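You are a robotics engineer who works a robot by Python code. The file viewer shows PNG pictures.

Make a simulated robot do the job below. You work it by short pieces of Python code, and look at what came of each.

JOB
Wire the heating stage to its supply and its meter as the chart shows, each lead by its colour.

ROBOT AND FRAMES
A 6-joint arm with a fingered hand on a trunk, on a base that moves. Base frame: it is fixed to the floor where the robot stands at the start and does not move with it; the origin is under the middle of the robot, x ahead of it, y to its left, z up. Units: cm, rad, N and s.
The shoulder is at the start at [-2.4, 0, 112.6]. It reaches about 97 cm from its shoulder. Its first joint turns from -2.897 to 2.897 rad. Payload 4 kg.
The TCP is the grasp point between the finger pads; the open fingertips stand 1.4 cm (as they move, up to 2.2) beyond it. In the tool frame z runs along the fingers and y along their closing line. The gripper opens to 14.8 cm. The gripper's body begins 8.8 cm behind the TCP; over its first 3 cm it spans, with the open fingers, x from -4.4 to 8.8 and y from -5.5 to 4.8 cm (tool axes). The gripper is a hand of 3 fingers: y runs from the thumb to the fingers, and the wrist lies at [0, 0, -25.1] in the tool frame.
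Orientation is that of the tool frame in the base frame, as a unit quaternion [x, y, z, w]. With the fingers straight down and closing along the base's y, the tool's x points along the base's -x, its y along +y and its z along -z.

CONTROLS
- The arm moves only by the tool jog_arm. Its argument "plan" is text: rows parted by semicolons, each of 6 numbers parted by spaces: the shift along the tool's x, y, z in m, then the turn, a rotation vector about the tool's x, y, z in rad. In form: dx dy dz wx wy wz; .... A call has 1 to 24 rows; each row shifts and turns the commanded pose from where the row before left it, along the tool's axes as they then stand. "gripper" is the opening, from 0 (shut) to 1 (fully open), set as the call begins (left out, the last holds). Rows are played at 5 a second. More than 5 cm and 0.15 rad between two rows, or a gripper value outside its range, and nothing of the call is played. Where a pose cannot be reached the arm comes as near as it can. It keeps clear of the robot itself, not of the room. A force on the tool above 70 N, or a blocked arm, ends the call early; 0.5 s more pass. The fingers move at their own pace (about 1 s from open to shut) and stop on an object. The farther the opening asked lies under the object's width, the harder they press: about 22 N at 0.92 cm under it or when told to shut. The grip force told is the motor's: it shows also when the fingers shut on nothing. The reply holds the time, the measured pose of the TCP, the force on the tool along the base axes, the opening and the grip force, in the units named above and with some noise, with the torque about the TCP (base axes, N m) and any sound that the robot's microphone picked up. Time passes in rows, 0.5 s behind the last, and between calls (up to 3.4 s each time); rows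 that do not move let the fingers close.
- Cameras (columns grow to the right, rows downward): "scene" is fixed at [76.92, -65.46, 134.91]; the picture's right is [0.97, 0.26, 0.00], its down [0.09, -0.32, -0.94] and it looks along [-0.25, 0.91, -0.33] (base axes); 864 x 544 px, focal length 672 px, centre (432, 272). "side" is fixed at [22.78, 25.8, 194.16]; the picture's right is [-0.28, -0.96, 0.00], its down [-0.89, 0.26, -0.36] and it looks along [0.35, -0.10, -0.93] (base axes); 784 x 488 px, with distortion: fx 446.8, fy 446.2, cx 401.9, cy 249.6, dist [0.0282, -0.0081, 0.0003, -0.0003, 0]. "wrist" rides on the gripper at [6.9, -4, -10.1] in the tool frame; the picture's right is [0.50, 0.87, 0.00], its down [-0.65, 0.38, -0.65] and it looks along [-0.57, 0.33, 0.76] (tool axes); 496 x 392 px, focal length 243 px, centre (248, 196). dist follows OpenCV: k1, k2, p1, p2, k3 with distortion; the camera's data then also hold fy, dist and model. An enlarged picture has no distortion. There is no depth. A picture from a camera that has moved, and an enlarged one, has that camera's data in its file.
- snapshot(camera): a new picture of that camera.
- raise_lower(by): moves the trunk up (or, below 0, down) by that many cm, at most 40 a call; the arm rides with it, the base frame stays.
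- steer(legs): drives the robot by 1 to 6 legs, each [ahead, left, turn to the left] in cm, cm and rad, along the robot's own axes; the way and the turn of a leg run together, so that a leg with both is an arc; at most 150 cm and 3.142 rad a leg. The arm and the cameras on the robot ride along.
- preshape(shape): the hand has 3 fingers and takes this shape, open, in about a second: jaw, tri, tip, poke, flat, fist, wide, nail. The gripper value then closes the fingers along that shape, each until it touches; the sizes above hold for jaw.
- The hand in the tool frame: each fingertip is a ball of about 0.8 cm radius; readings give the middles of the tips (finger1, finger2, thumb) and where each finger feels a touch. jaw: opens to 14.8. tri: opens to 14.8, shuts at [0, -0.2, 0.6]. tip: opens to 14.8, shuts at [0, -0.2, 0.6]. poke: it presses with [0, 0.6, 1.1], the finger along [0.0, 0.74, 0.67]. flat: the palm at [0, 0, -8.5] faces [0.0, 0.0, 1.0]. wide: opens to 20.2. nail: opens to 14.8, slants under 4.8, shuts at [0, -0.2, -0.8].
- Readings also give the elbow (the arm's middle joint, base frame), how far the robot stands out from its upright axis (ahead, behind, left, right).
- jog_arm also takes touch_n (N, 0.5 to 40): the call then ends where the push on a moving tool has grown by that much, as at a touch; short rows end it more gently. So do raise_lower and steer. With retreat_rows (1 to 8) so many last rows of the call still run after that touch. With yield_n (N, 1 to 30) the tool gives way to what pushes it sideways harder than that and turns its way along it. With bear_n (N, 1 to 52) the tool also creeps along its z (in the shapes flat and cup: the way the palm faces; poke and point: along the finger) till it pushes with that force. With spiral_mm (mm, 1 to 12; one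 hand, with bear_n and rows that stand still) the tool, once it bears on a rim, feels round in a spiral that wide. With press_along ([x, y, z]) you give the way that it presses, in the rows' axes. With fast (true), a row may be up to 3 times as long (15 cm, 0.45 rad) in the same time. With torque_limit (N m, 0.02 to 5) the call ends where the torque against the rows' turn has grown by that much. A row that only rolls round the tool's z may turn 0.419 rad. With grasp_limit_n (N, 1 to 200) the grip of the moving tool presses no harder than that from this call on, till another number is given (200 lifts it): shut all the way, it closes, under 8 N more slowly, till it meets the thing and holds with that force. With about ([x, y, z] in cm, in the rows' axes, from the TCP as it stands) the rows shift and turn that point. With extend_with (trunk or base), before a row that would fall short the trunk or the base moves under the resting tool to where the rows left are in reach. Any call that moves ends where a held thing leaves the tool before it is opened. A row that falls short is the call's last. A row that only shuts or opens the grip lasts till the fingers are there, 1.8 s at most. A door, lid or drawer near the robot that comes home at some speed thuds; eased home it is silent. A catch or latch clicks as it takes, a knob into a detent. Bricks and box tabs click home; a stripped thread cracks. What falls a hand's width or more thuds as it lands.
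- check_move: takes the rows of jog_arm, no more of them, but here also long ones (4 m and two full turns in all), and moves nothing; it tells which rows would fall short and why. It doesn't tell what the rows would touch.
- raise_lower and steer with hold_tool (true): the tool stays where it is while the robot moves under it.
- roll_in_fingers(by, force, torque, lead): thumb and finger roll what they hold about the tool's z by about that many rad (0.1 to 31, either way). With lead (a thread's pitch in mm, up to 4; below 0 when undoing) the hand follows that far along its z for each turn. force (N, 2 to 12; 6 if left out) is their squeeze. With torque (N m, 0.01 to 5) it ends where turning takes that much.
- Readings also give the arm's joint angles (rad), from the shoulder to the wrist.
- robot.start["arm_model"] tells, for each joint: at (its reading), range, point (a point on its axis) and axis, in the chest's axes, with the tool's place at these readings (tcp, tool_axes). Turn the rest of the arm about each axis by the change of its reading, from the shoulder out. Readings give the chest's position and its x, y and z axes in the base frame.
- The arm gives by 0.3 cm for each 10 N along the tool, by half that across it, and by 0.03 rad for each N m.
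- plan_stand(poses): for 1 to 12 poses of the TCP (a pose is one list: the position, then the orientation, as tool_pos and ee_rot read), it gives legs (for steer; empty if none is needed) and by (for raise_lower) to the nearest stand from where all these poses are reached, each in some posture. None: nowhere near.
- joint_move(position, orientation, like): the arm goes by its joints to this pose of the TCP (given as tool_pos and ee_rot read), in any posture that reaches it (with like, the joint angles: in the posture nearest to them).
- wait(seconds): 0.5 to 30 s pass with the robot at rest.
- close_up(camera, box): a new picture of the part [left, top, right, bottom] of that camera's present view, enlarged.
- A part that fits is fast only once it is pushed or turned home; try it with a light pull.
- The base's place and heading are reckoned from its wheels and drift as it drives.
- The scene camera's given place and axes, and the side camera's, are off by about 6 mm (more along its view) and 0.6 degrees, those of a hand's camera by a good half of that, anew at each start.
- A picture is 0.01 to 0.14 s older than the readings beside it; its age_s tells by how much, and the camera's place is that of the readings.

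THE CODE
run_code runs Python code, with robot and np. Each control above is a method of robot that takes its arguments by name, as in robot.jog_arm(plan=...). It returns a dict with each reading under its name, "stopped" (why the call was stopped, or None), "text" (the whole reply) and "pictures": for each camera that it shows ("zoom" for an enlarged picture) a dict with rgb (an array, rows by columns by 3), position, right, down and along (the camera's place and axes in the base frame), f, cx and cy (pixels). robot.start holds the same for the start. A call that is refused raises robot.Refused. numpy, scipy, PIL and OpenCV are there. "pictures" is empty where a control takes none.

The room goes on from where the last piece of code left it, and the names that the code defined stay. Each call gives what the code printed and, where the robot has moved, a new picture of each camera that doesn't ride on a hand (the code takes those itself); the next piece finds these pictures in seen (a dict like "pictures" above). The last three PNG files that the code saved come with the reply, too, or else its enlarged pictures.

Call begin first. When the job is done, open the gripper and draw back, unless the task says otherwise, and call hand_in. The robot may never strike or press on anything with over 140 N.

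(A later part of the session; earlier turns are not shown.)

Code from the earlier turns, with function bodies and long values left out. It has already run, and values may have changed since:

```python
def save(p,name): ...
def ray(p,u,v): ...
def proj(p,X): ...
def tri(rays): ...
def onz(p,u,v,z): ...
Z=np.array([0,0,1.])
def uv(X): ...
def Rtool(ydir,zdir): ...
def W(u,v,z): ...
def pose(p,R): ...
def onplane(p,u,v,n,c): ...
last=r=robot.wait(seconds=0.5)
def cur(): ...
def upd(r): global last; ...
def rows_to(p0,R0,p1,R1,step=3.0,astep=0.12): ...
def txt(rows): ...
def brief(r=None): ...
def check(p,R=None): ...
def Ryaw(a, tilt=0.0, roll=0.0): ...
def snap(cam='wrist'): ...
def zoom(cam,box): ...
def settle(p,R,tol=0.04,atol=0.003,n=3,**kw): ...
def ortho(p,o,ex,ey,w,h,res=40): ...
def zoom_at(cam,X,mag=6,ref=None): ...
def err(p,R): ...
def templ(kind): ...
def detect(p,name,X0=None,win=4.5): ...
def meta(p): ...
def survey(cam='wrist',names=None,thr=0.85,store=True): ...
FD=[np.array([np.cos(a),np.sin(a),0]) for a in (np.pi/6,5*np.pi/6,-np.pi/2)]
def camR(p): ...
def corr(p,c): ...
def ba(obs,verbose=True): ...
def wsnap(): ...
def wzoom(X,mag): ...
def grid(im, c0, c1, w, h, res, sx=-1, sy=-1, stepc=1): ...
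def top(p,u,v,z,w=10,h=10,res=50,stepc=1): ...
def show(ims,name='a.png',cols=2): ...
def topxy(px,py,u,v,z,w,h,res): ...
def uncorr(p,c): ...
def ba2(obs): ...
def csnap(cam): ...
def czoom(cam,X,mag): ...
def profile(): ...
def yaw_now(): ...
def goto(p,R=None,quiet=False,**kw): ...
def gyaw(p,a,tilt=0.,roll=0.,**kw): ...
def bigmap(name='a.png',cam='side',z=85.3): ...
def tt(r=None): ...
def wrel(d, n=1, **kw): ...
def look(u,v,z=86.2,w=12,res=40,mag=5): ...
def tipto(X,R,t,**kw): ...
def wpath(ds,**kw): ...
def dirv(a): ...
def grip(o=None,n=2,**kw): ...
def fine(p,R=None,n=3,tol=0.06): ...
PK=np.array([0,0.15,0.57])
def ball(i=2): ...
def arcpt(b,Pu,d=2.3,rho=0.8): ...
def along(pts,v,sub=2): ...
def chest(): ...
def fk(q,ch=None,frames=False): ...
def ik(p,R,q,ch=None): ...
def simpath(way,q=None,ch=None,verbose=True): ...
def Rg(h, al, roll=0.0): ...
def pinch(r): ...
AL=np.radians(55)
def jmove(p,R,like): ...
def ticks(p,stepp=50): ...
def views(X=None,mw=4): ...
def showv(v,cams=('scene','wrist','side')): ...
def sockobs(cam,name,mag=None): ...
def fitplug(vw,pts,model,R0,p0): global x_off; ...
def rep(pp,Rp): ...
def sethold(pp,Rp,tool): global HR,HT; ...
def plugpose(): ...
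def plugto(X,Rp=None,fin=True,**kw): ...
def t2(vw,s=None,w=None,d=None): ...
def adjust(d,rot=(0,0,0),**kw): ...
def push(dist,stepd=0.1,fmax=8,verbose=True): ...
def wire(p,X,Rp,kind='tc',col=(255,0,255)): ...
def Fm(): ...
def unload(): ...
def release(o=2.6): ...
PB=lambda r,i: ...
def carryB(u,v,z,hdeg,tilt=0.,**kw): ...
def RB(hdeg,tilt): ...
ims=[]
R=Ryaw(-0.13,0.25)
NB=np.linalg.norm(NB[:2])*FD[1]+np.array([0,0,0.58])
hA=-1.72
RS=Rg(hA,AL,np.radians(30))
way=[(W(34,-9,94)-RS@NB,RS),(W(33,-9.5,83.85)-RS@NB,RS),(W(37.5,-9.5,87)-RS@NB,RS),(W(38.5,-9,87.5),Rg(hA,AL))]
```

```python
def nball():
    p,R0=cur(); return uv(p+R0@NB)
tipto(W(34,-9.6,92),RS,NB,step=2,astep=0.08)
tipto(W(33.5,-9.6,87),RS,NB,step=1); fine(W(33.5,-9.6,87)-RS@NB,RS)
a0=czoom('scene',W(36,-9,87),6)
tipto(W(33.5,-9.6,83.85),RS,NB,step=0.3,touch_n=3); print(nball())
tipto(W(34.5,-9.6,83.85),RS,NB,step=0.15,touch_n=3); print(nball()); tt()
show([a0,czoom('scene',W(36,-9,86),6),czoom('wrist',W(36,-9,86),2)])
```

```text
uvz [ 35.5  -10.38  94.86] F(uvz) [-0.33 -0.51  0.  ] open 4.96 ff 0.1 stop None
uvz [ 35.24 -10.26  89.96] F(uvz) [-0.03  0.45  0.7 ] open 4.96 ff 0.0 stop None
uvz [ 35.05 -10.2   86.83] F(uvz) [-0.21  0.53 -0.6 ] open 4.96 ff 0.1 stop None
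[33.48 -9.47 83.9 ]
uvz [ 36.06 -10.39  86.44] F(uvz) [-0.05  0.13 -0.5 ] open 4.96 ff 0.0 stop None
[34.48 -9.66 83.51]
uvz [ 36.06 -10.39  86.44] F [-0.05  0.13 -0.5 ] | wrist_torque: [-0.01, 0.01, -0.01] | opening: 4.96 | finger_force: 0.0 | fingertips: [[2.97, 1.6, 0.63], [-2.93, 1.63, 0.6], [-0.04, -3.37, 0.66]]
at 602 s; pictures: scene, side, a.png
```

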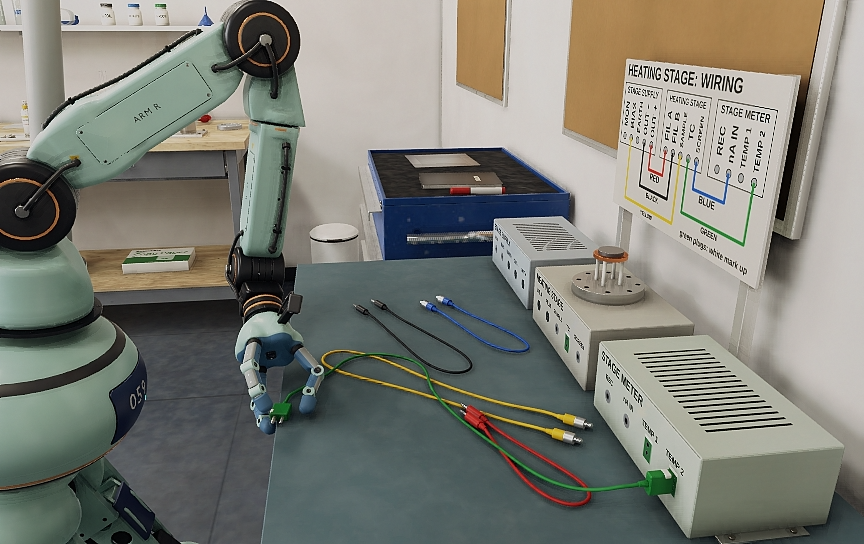

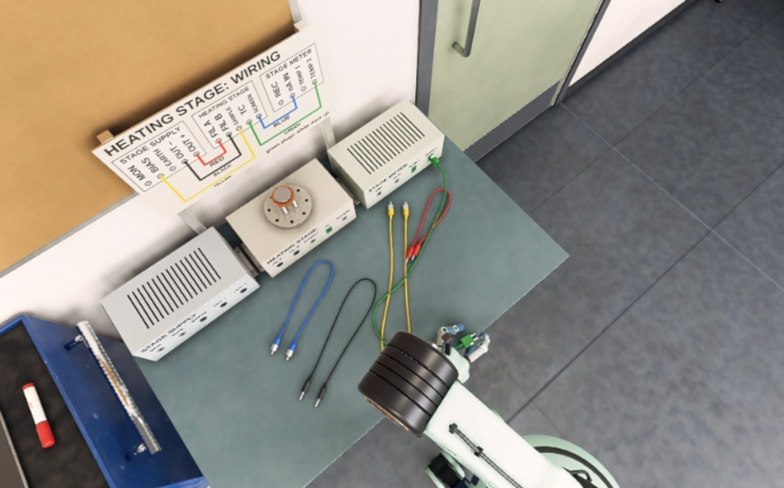

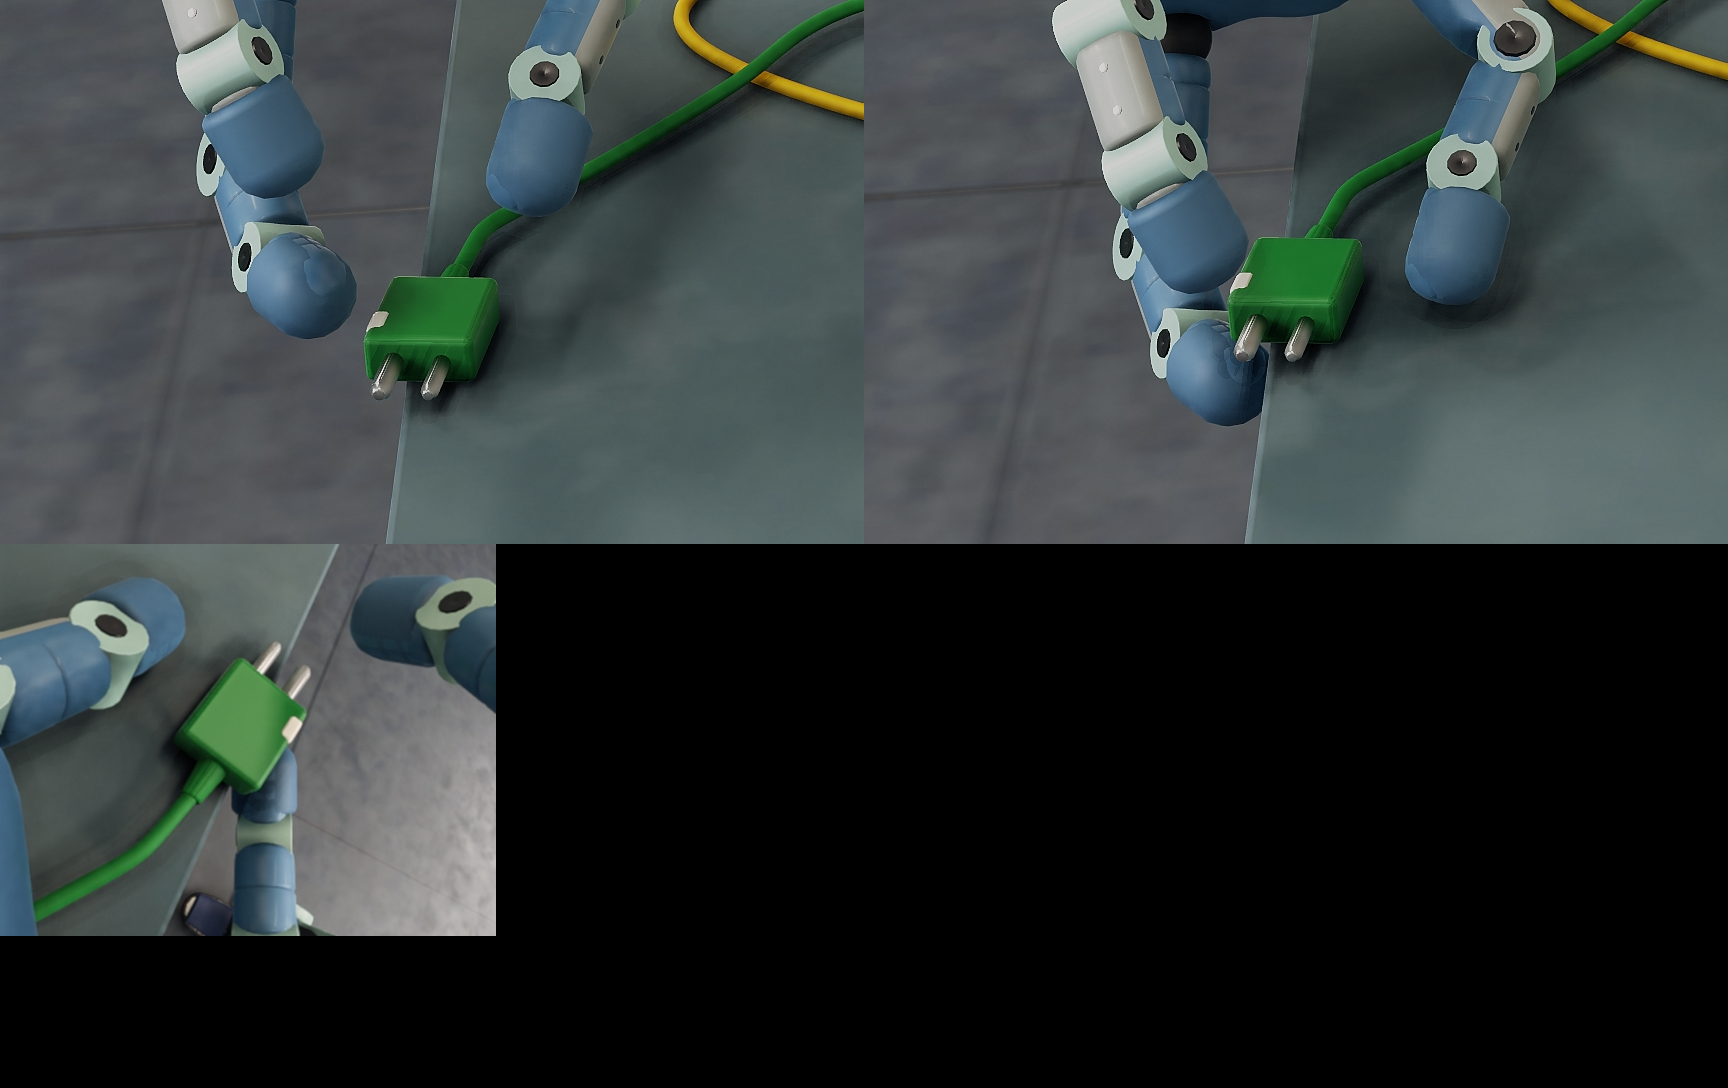

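```python
def along2(pts,v,sub=2):
    c=nball(); ds=[]
    for u_,z_ in pts:
        t=np.array([u_,v,z_]); ds+=[W(*(t-c))/sub]*sub; c=t
    wpath(ds)
ims=[]
for bs,Pu,d in (([0,10,20],36.98,2.3),([30,40],37.05,2.3),([48,56],37.3,2.1)):
    along2([arcpt(b,Pu,d) for b in bs],-9.6); print(nball(),uv(np.array(last['force'])),last.get('touch')); ims.append(czoom('scene',W(36.5,-9,86),6))
ims.append(czoom('wrist',W(36.5,-9,86),2))
show(ims)
```

```text
[34.53 -9.57 85.2 ] [0.76 0.76 0.5 ] None
[34.76 -9.73 85.75] [-0.6  -0.39 -0.2 ] None
[35.43 -9.46 86.39] [-1.2  -0.25  0.3 ] None
at 606 s; pictures: scene, side, a.png
```

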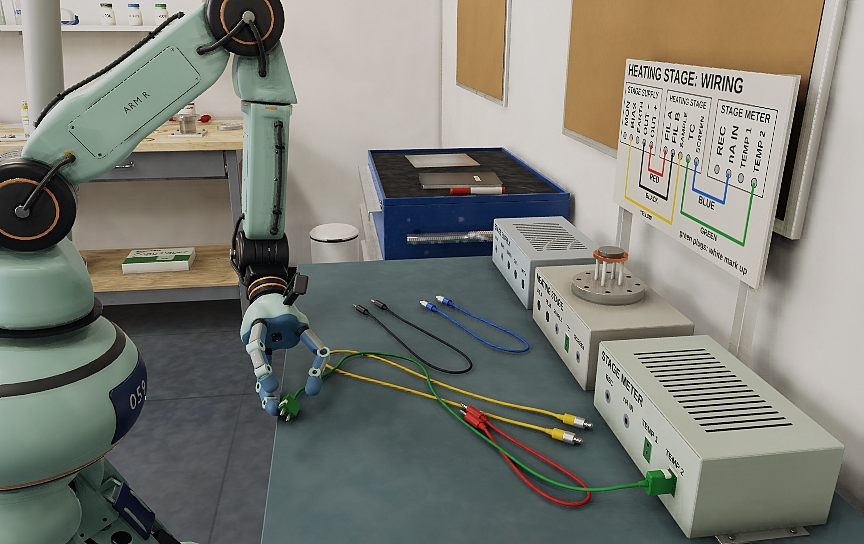

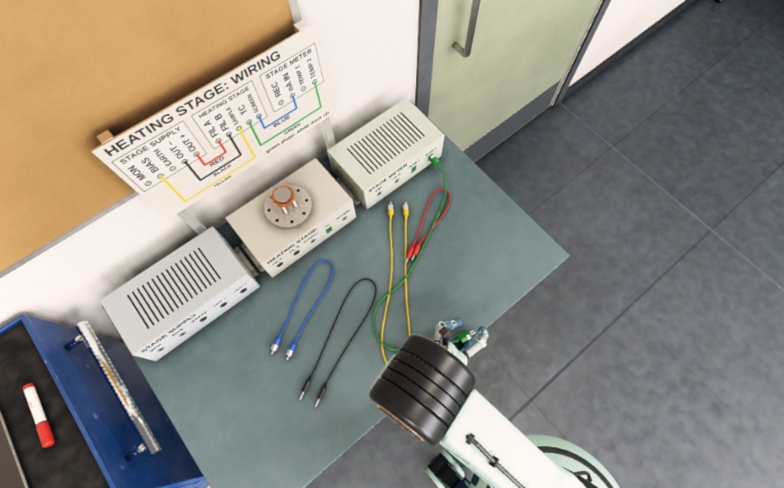

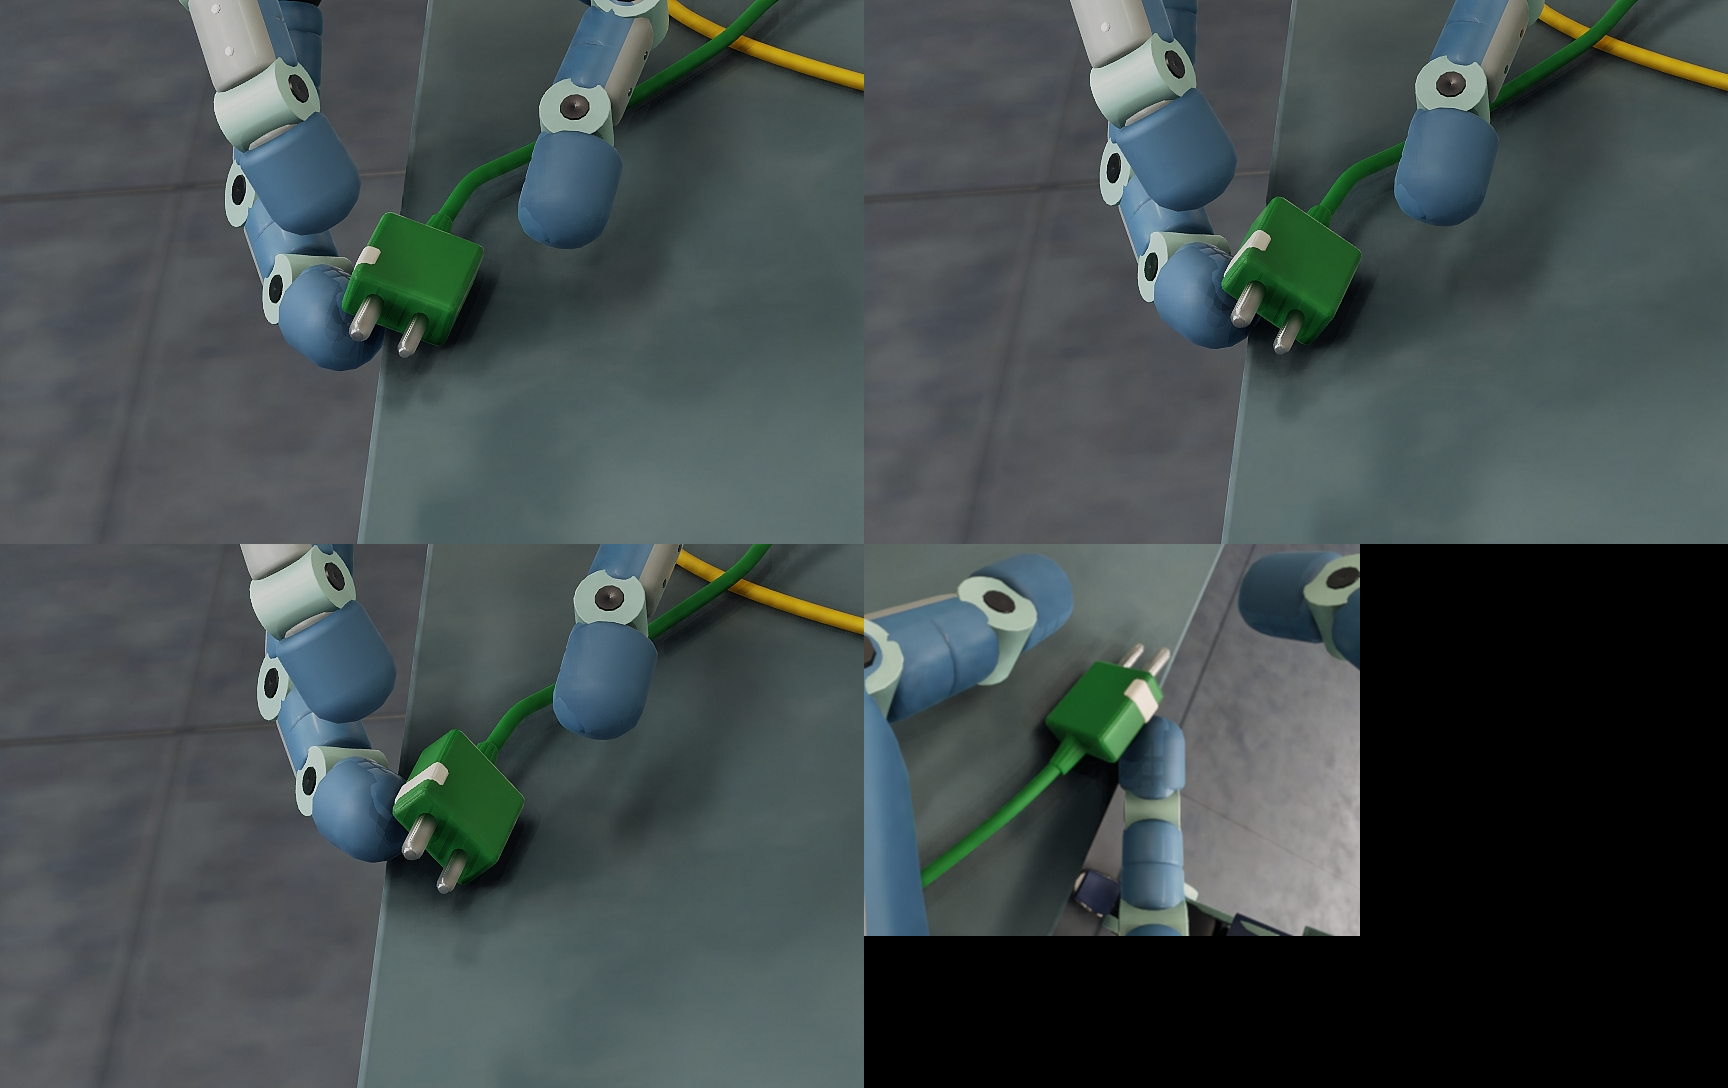

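```python
ims=[]
for pt in [(35.8,86.55),(36.2,86.75),(36.6,86.9),(37.0,87.0)]:
    along2([pt],-9.5,3); print(nball()); ims.append(czoom('scene',W(37.5,-9,86),6))
show([np.asarray(i['rgb'])[60:480,150:700] for i in ims])
```

```text
[35.92 -9.43 86.48]
[36.17 -9.65 86.62]
[36.41 -9.45 87.03]
[37.13 -9.48 87.03]
at 610 s; pictures: scene, side, a.png
```

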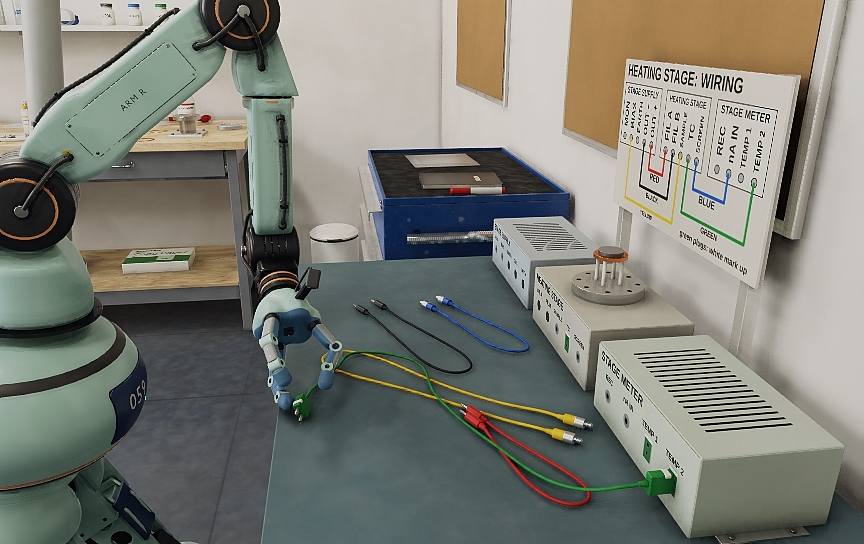

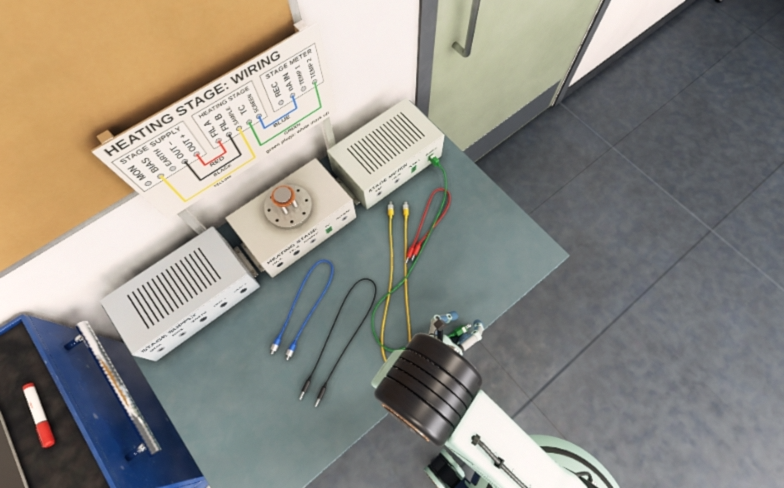

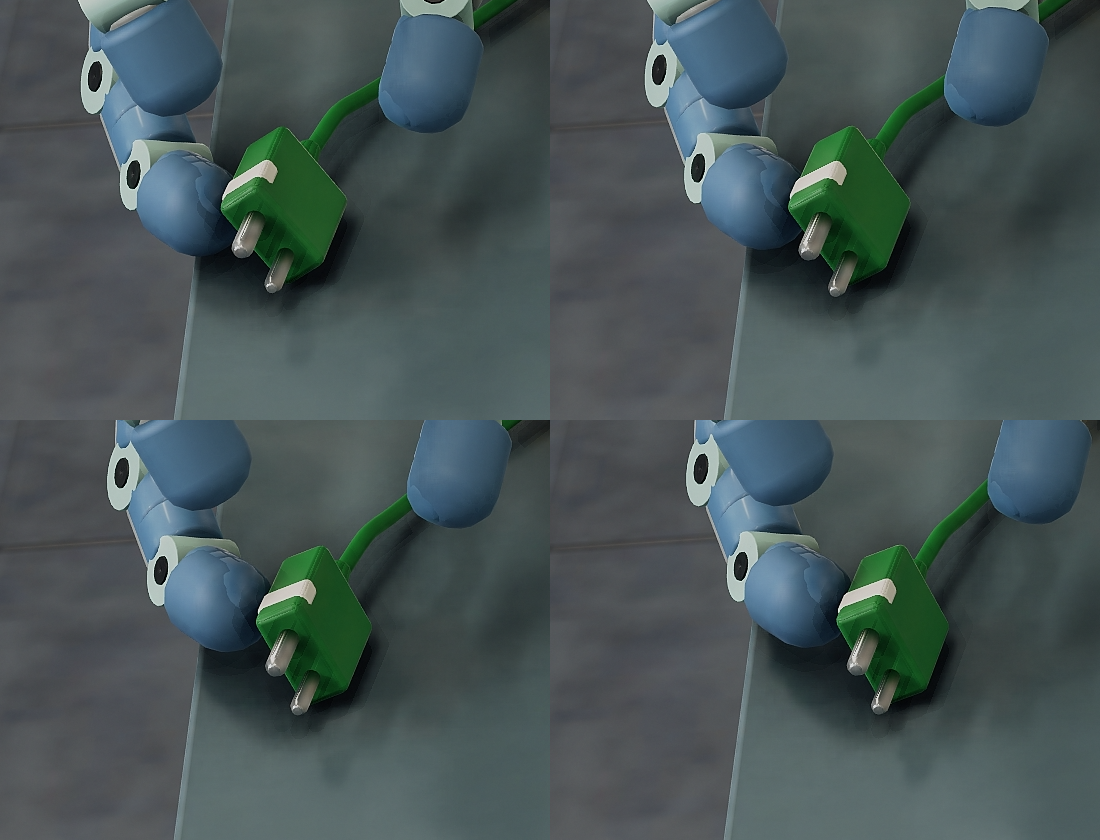

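```python
def tipw(i):
    p,R0=cur(); return uv(p+R0@np.array(last['fingertips'][i]))
ims=[]
back=uv(-dirv(hA))
for o in (4.4,3.8,3.2,2.6):
    wrel(tuple(back*0.33+np.array([0.15,0,-0.38])),3); grip(o,2)
    print(o,tipw(1),tipw(2),last.get('touch')); ims.append(czoom('scene',W(39,-9,86),6))
show([np.asarray(i['rgb'])[60:480,150:700] for i in ims]); show([czoom('wrist',cur()[0],2.5)],'b.png')
```

```text
4.4 [37.44 -9.26 87.15] [41.97 -9.87 89.64] None
3.8 [37.91 -9.04 87.2 ] [41.74 -9.58 89.31] None
3.2 [38.89 -9.11 88.08] [40.99 -9.36 88.99] None
2.6 [38.49 -8.84 86.82] [41.53 -9.25 88.37] [None, [-2.05, 0.51, 1.06], None]
at 617 s; pictures: scene, side, a.png, b.png
```

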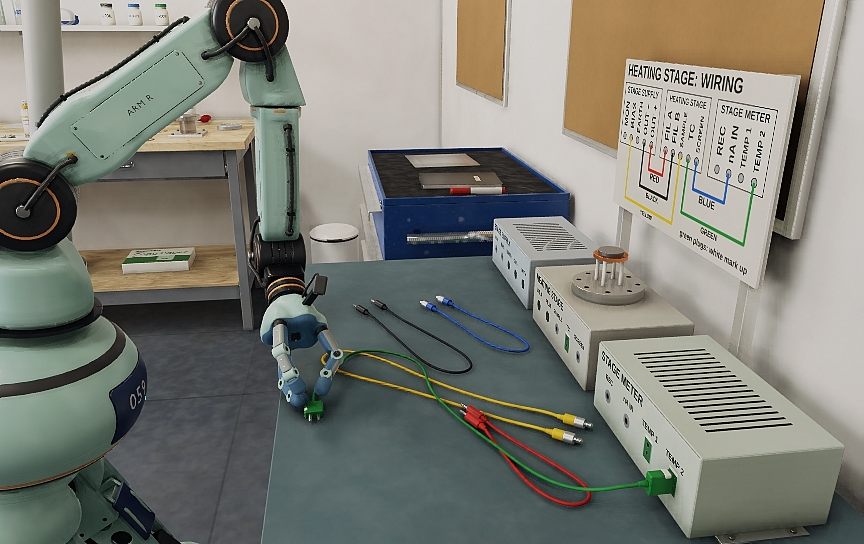

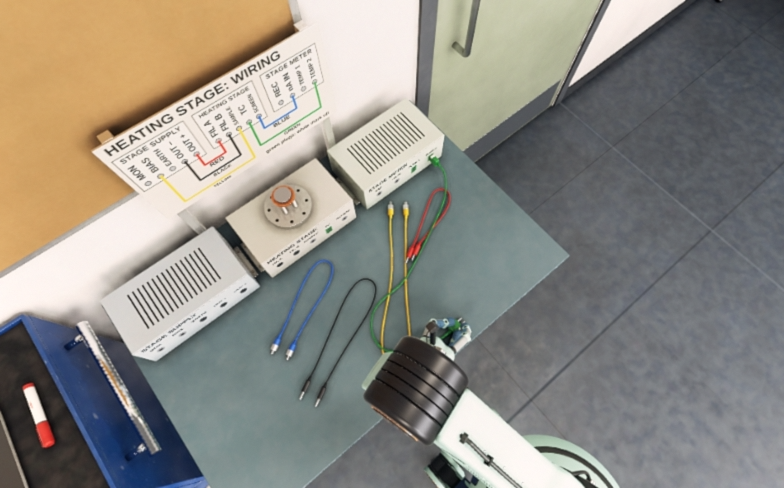

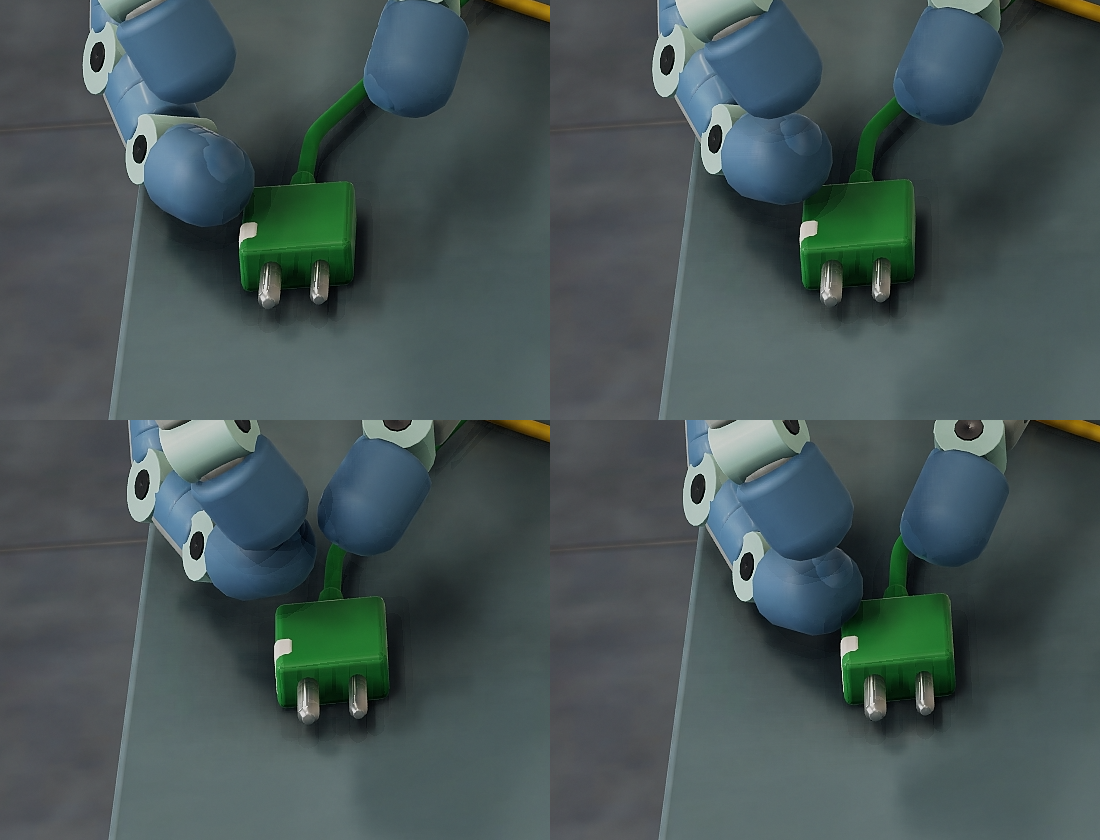

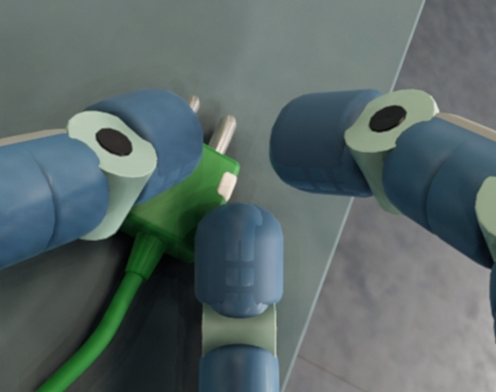

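```python
wrel((0,0,2.5),3); grip(7)
hA=-1.62; R=Rg(hA,AL)
tipto(W(39.5,-9,90),R,pinch(4.3),step=1,astep=0.08); print(last['fingertips'])
show([top(czoom('wrist',W(40,-9,86),2),40,-9,86.2,8,8,64),top(czoom('scene',W(40,-9,86),6),40,-9,86.2,8,8,64)])
```

```text
uvz [39.71 -9.87 91.88] F(uvz) [ 0.91 -0.17  0.5 ] open 6.96 ff 0.1 stop None
[[3.74, 2.13, 0.62], [-3.65, 2.06, 0.5], [0.02, -4.28, 0.58]]
at 621 s; pictures: scene, side, a.png
```

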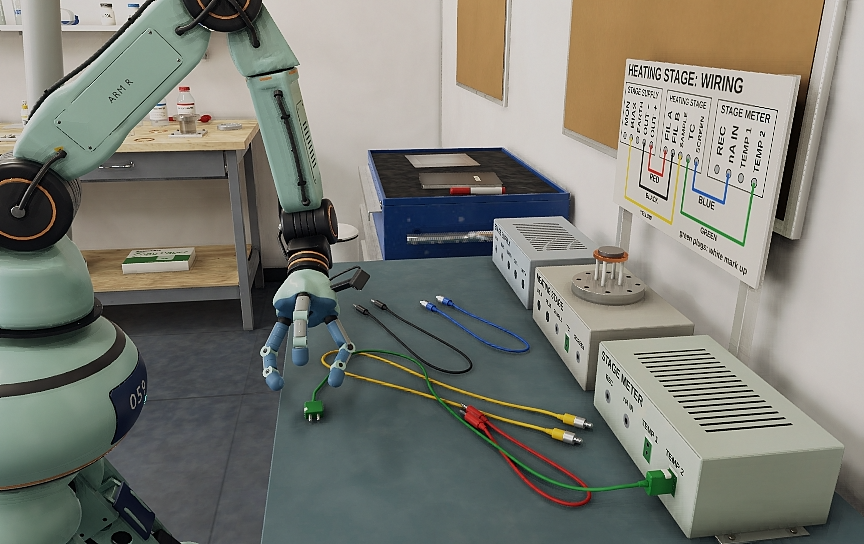

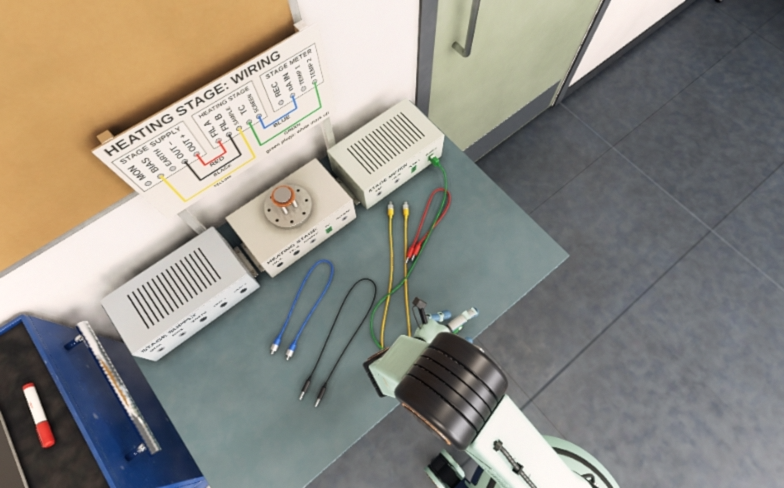

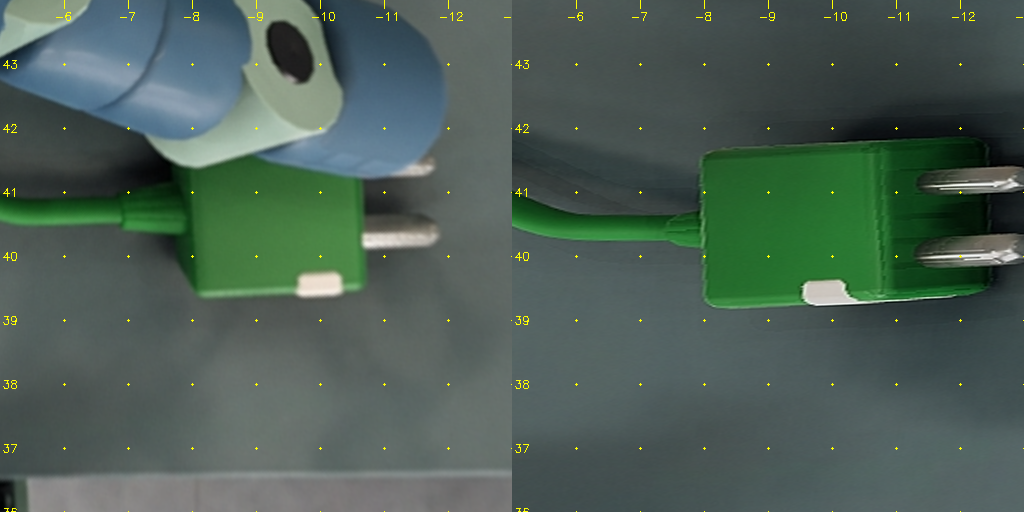

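```python
hA=-1.55; R=Rg(hA,AL); grip(3.8)
G=W(40.55,-9.2,86.05)
tipto(G+2*Z,R,pinch(2.7),step=0.7); fine(G+2*Z-R@pinch(2.7),R)
tipto(G-0.3*Z,R,pinch(2.7),step=0.1,touch_n=2.5); tt(); print(tipw(1),tipw(2))
a0=czoom('scene',W(40,-9,86),6)
upd(robot.jog_arm(plan=txt([np.r_[R.T@(-0.08*Z)/100,0,0,0]]*3),gripper=2.6/14.8)); tt(); print(tipw(0),tipw(1),tipw(2))
show([a0,czoom('scene',W(40,-9,86),6),czoom('wrist',W(40,-9,86),2.5)])
```

```text
uvz [40.34 -9.39 89.62] F(uvz) [ 0.31 -0.79 -0.9 ] open 3.92 ff 0.2 stop None
uvz [40.46 -9.62 87.33] F(uvz) [-0.59  0.15 -0.3 ] open 3.92 ff 0.1 stop stopped in row 23: the force on the tool changed by as much as was asked; the commanded pose now lies on the row's line, as far along as the tool got
uvz [40.46 -9.62 87.33] F [-0.59  0.15 -0.3 ] | wrist_torque: [0.03, 0.01, 0.0] | opening: 3.92 | finger_force: 0.1 | fingertips: [[2.35, 1.42, 0.63], [-2.31, 1.35, 0.49], [0.03, -2.66, 0.65]] | stopped in row 23: the force on the tool changed by as much as was asked; the commanded pose now lies on the row's line, as far along as the tool got
[38.13 -9.31 85.97] [42.77 -9.35 85.89]
uvz [40.5  -9.65 87.17] F [0. 0. 0.] | wrist_torque: [-0.04, -0.02, 0.03] | opening: 2.73 | finger_force: 3.7 | fingertips: [[1.13, 0.65, 0.32], [-1.83, 1.07, 0.48], [0.01, -2.13, 0.5]] | touch: [-, [-1.5, 0.59, 0.42], [-0.33, -1.53, 0.51]]
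[ 40.52 -10.66  88.06] [38.65 -9.48 86.04] [42.35 -9.42 86.02]
at 630 s; pictures: scene, side, a.png
```

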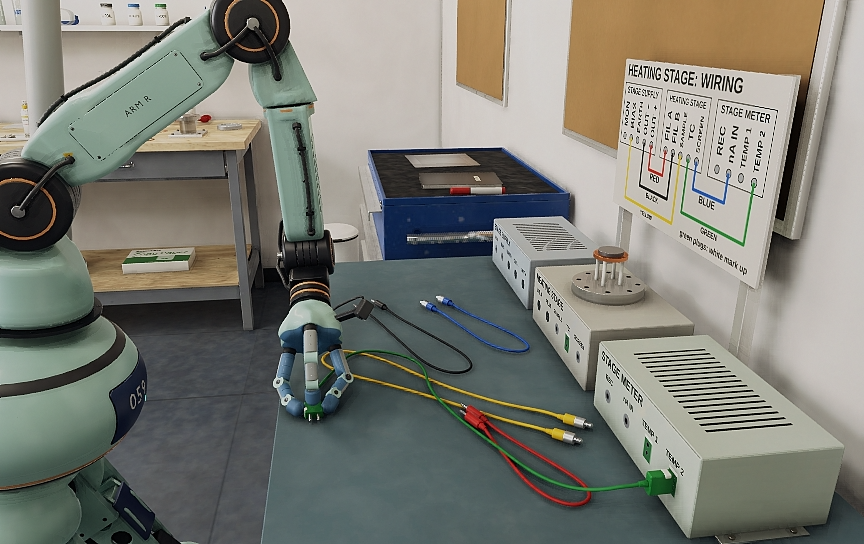

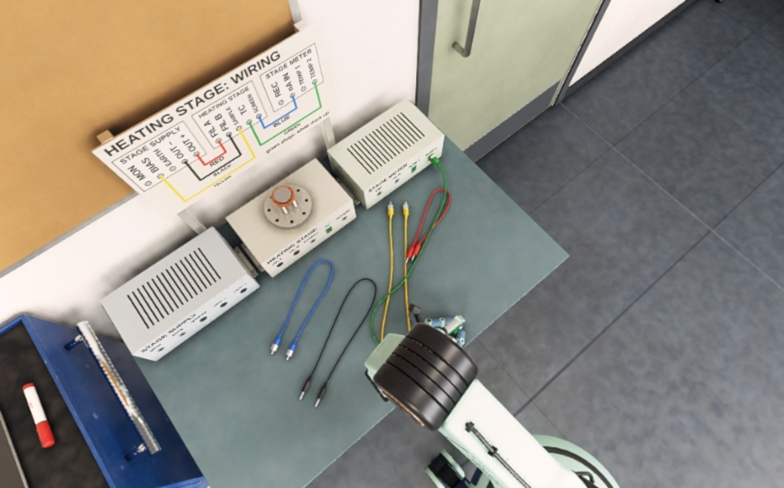

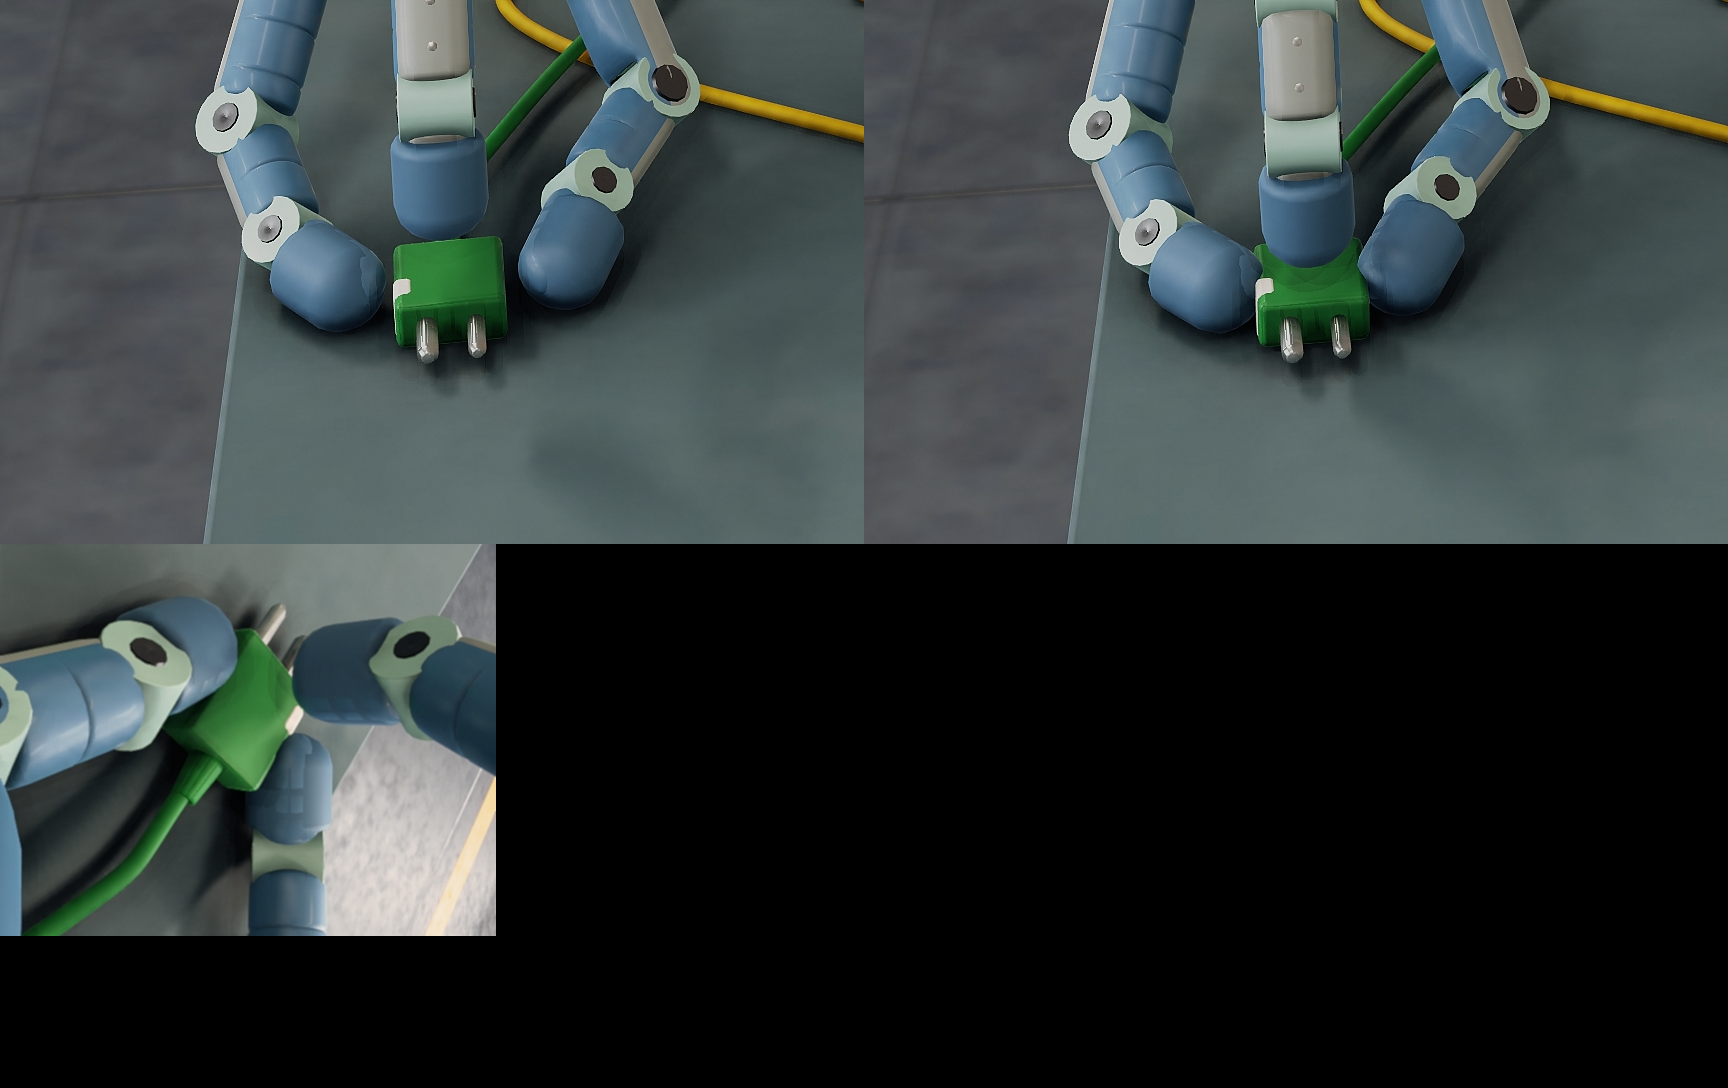

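```python
hA=-1.62; R=Rg(hA,AL)
tipto(W(35.95,-9.6,86.25),R,pinch(2.13),step=0.4); fine(W(35.95,-9.6,86.05)-R@pinch(2.13),R); print(tipw(1),tipw(2))
a0=czoom('scene',W(36.5,-9,86),6)
upd(robot.jog_arm(plan=txt([np.r_[R.T@(0.1*Z)/100,0,0,0]]*3),gripper=3.8/14.8)); grip(3.8,3); tt()
wrel((0,0,3),6)
show([a0,czoom('scene',W(36.5,-9,86),6),top(czoom('scene',W(36.5,-9,86),6),36.5,-9,85,8,8,64),top(czoom('wrist',W(36.5,-9,86),2),36.5,-9,86.2,8,8,64)])
```

```text
uvz [35.87 -9.77 87.38] F(uvz) [-0.34  0.47 -0.5 ] open 2.62 ff 3.5 stop None
[34.21 -9.59 86.11] [37.91 -9.77 86.18]
uvz [36.   -9.72 87.5 ] F [-0.3   0.16 -0.11] | wrist_torque: [-0.02, 0.0, -0.02] | opening: 3.86 | finger_force: 0.0 | fingertips: [[2.26, 1.29, 0.65], [-2.3, 1.34, 0.6], [0.01, -2.69, 0.6]]
at 639 s; pictures: scene, side, a.png
```

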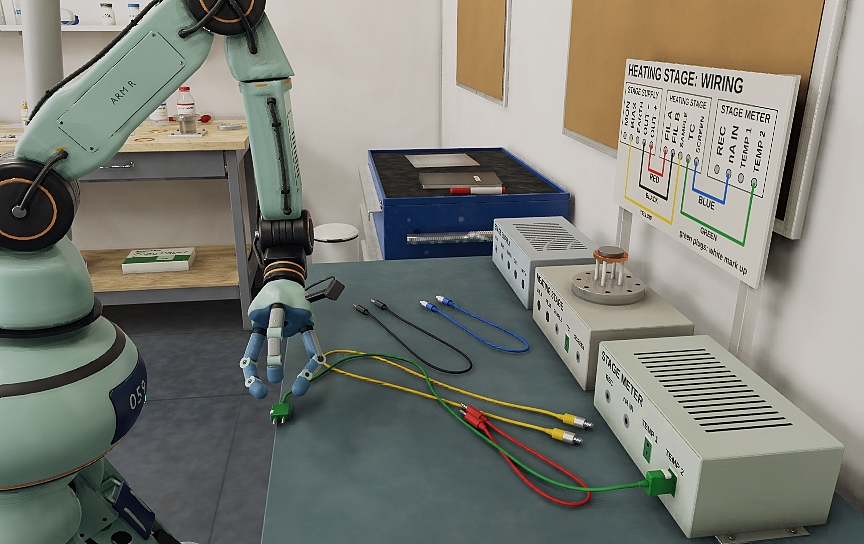

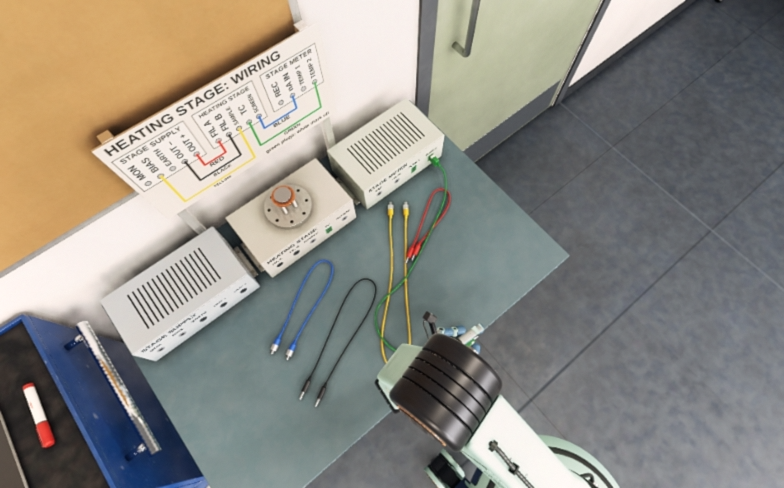

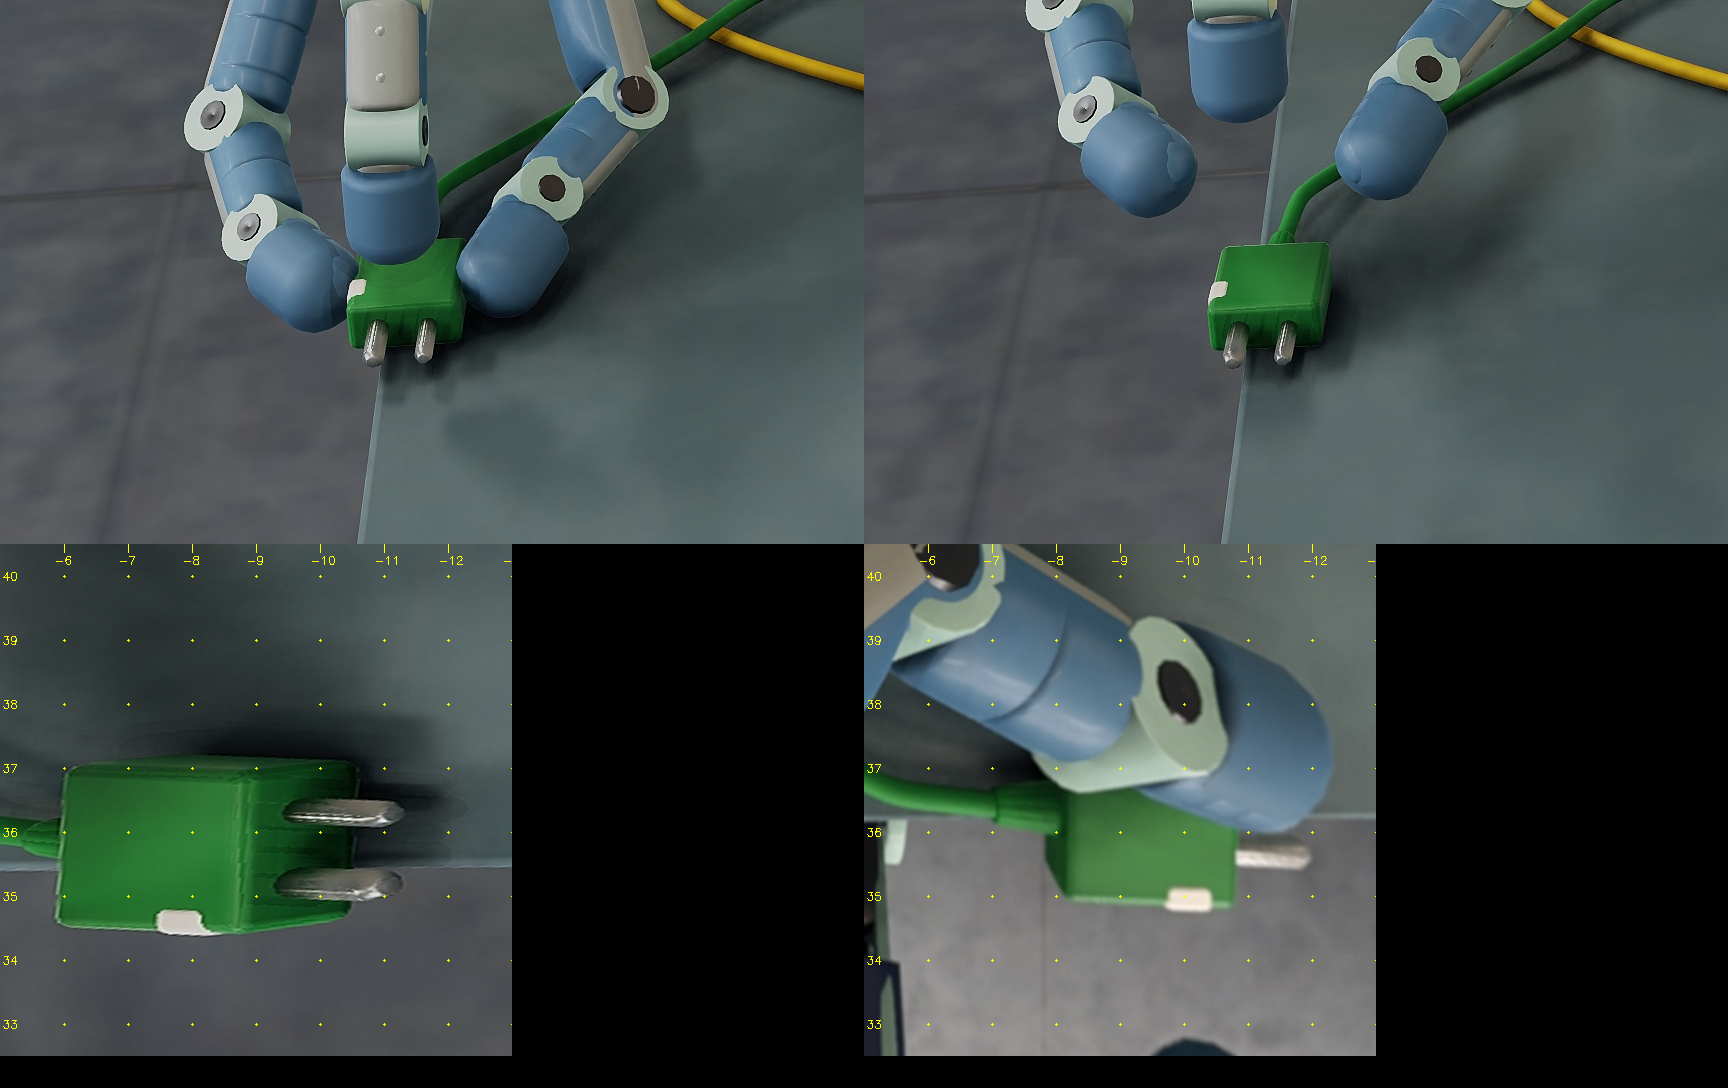

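```python
NB=2.68*FD[1]+np.array([0,0,0.58]); hA=-1.62; vN=-8.85
RS=Rg(hA,AL,np.radians(47))
q,ok=simpath([(W(33.6,vN,88)-RS@NB,RS),(W(34.5,vN,83.85)-RS@NB,RS),(W(36,vN,86.3)-Rg(hA,AL)@NB,Rg(hA,AL))])
if ok:
    tipto(W(33.6,vN,88),RS,NB,step=0.7,astep=0.06); fine(W(33.65,vN,87)-RS@NB,RS)
    tipto(W(33.65,vN,84.1),RS,NB,step=0.3,touch_n=3); print(nball(),tipw(2))
    tipto(W(34.5,vN,83.9),RS,NB,step=0.15,touch_n=3); print(nball(),tipw(2))
    ims=[czoom('scene',W(36.5,-9,86),6)]
    for bs,Pu,d in (([0,10,20],37.03,2.3),([30,38],37.1,2.3),([45],37.3,2.25)):
        along2([arcpt(b,Pu,d) for b in bs],vN); print(nball(),uv(np.array(last['force'])),last.get('touch')); ims.append(czoom('scene',W(36.5,-9,86),6))
    show([np.asarray(i['rgb'])[30:480,150:700] for i in ims]); show([czoom('wrist',W(36.5,-9,86),2.5)],'b.png')
```

```text
[34.12 -9.17 90.67] q [-0.4   0.78  2.62  1.4  -1.25  2.36] maxstep 0.14 min|q6| 1.00 {3}
[35.02 -9.17 86.52] q [-0.37  0.92  2.53  1.37 -1.27  2.41] maxstep 0.07 min|q6| 1.26 {3}
[38.3  -9.26 87.73] q [-0.23  0.7   2.25  1.89 -1.01  0.97] maxstep 0.15 min|q6| 1.00
at 639 s; pictures: none, as the robot has not moved
```

```python
wrel((3,0,4),3)
upd(robot.steer(legs=[[-6,0,0]],touch_n=10)); print(last['robot x, y, heading'])
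tipto(W(34.2,vN,88.5),RS,NB,step=0.7,astep=0.06); print(last['joint angles'])
p=czoom('wrist',W(36,-9,86),2)
show([top(p,36.5,-9,86.2,8,8,64),top(p,36.5,-9,85,8,8,64)])
```

```text
[-1.07, 2.98, 0.404]
uvz [34.86 -9.24 91.2 ] F(uvz) [ 0.47  0.34 -0.4 ] open 3.86 ff 0.1 stop None
[-0.305, 0.721, 0.0, 2.463, 1.393, -1.227, 2.122]
at 645 s; pictures: scene, side, a.png
```

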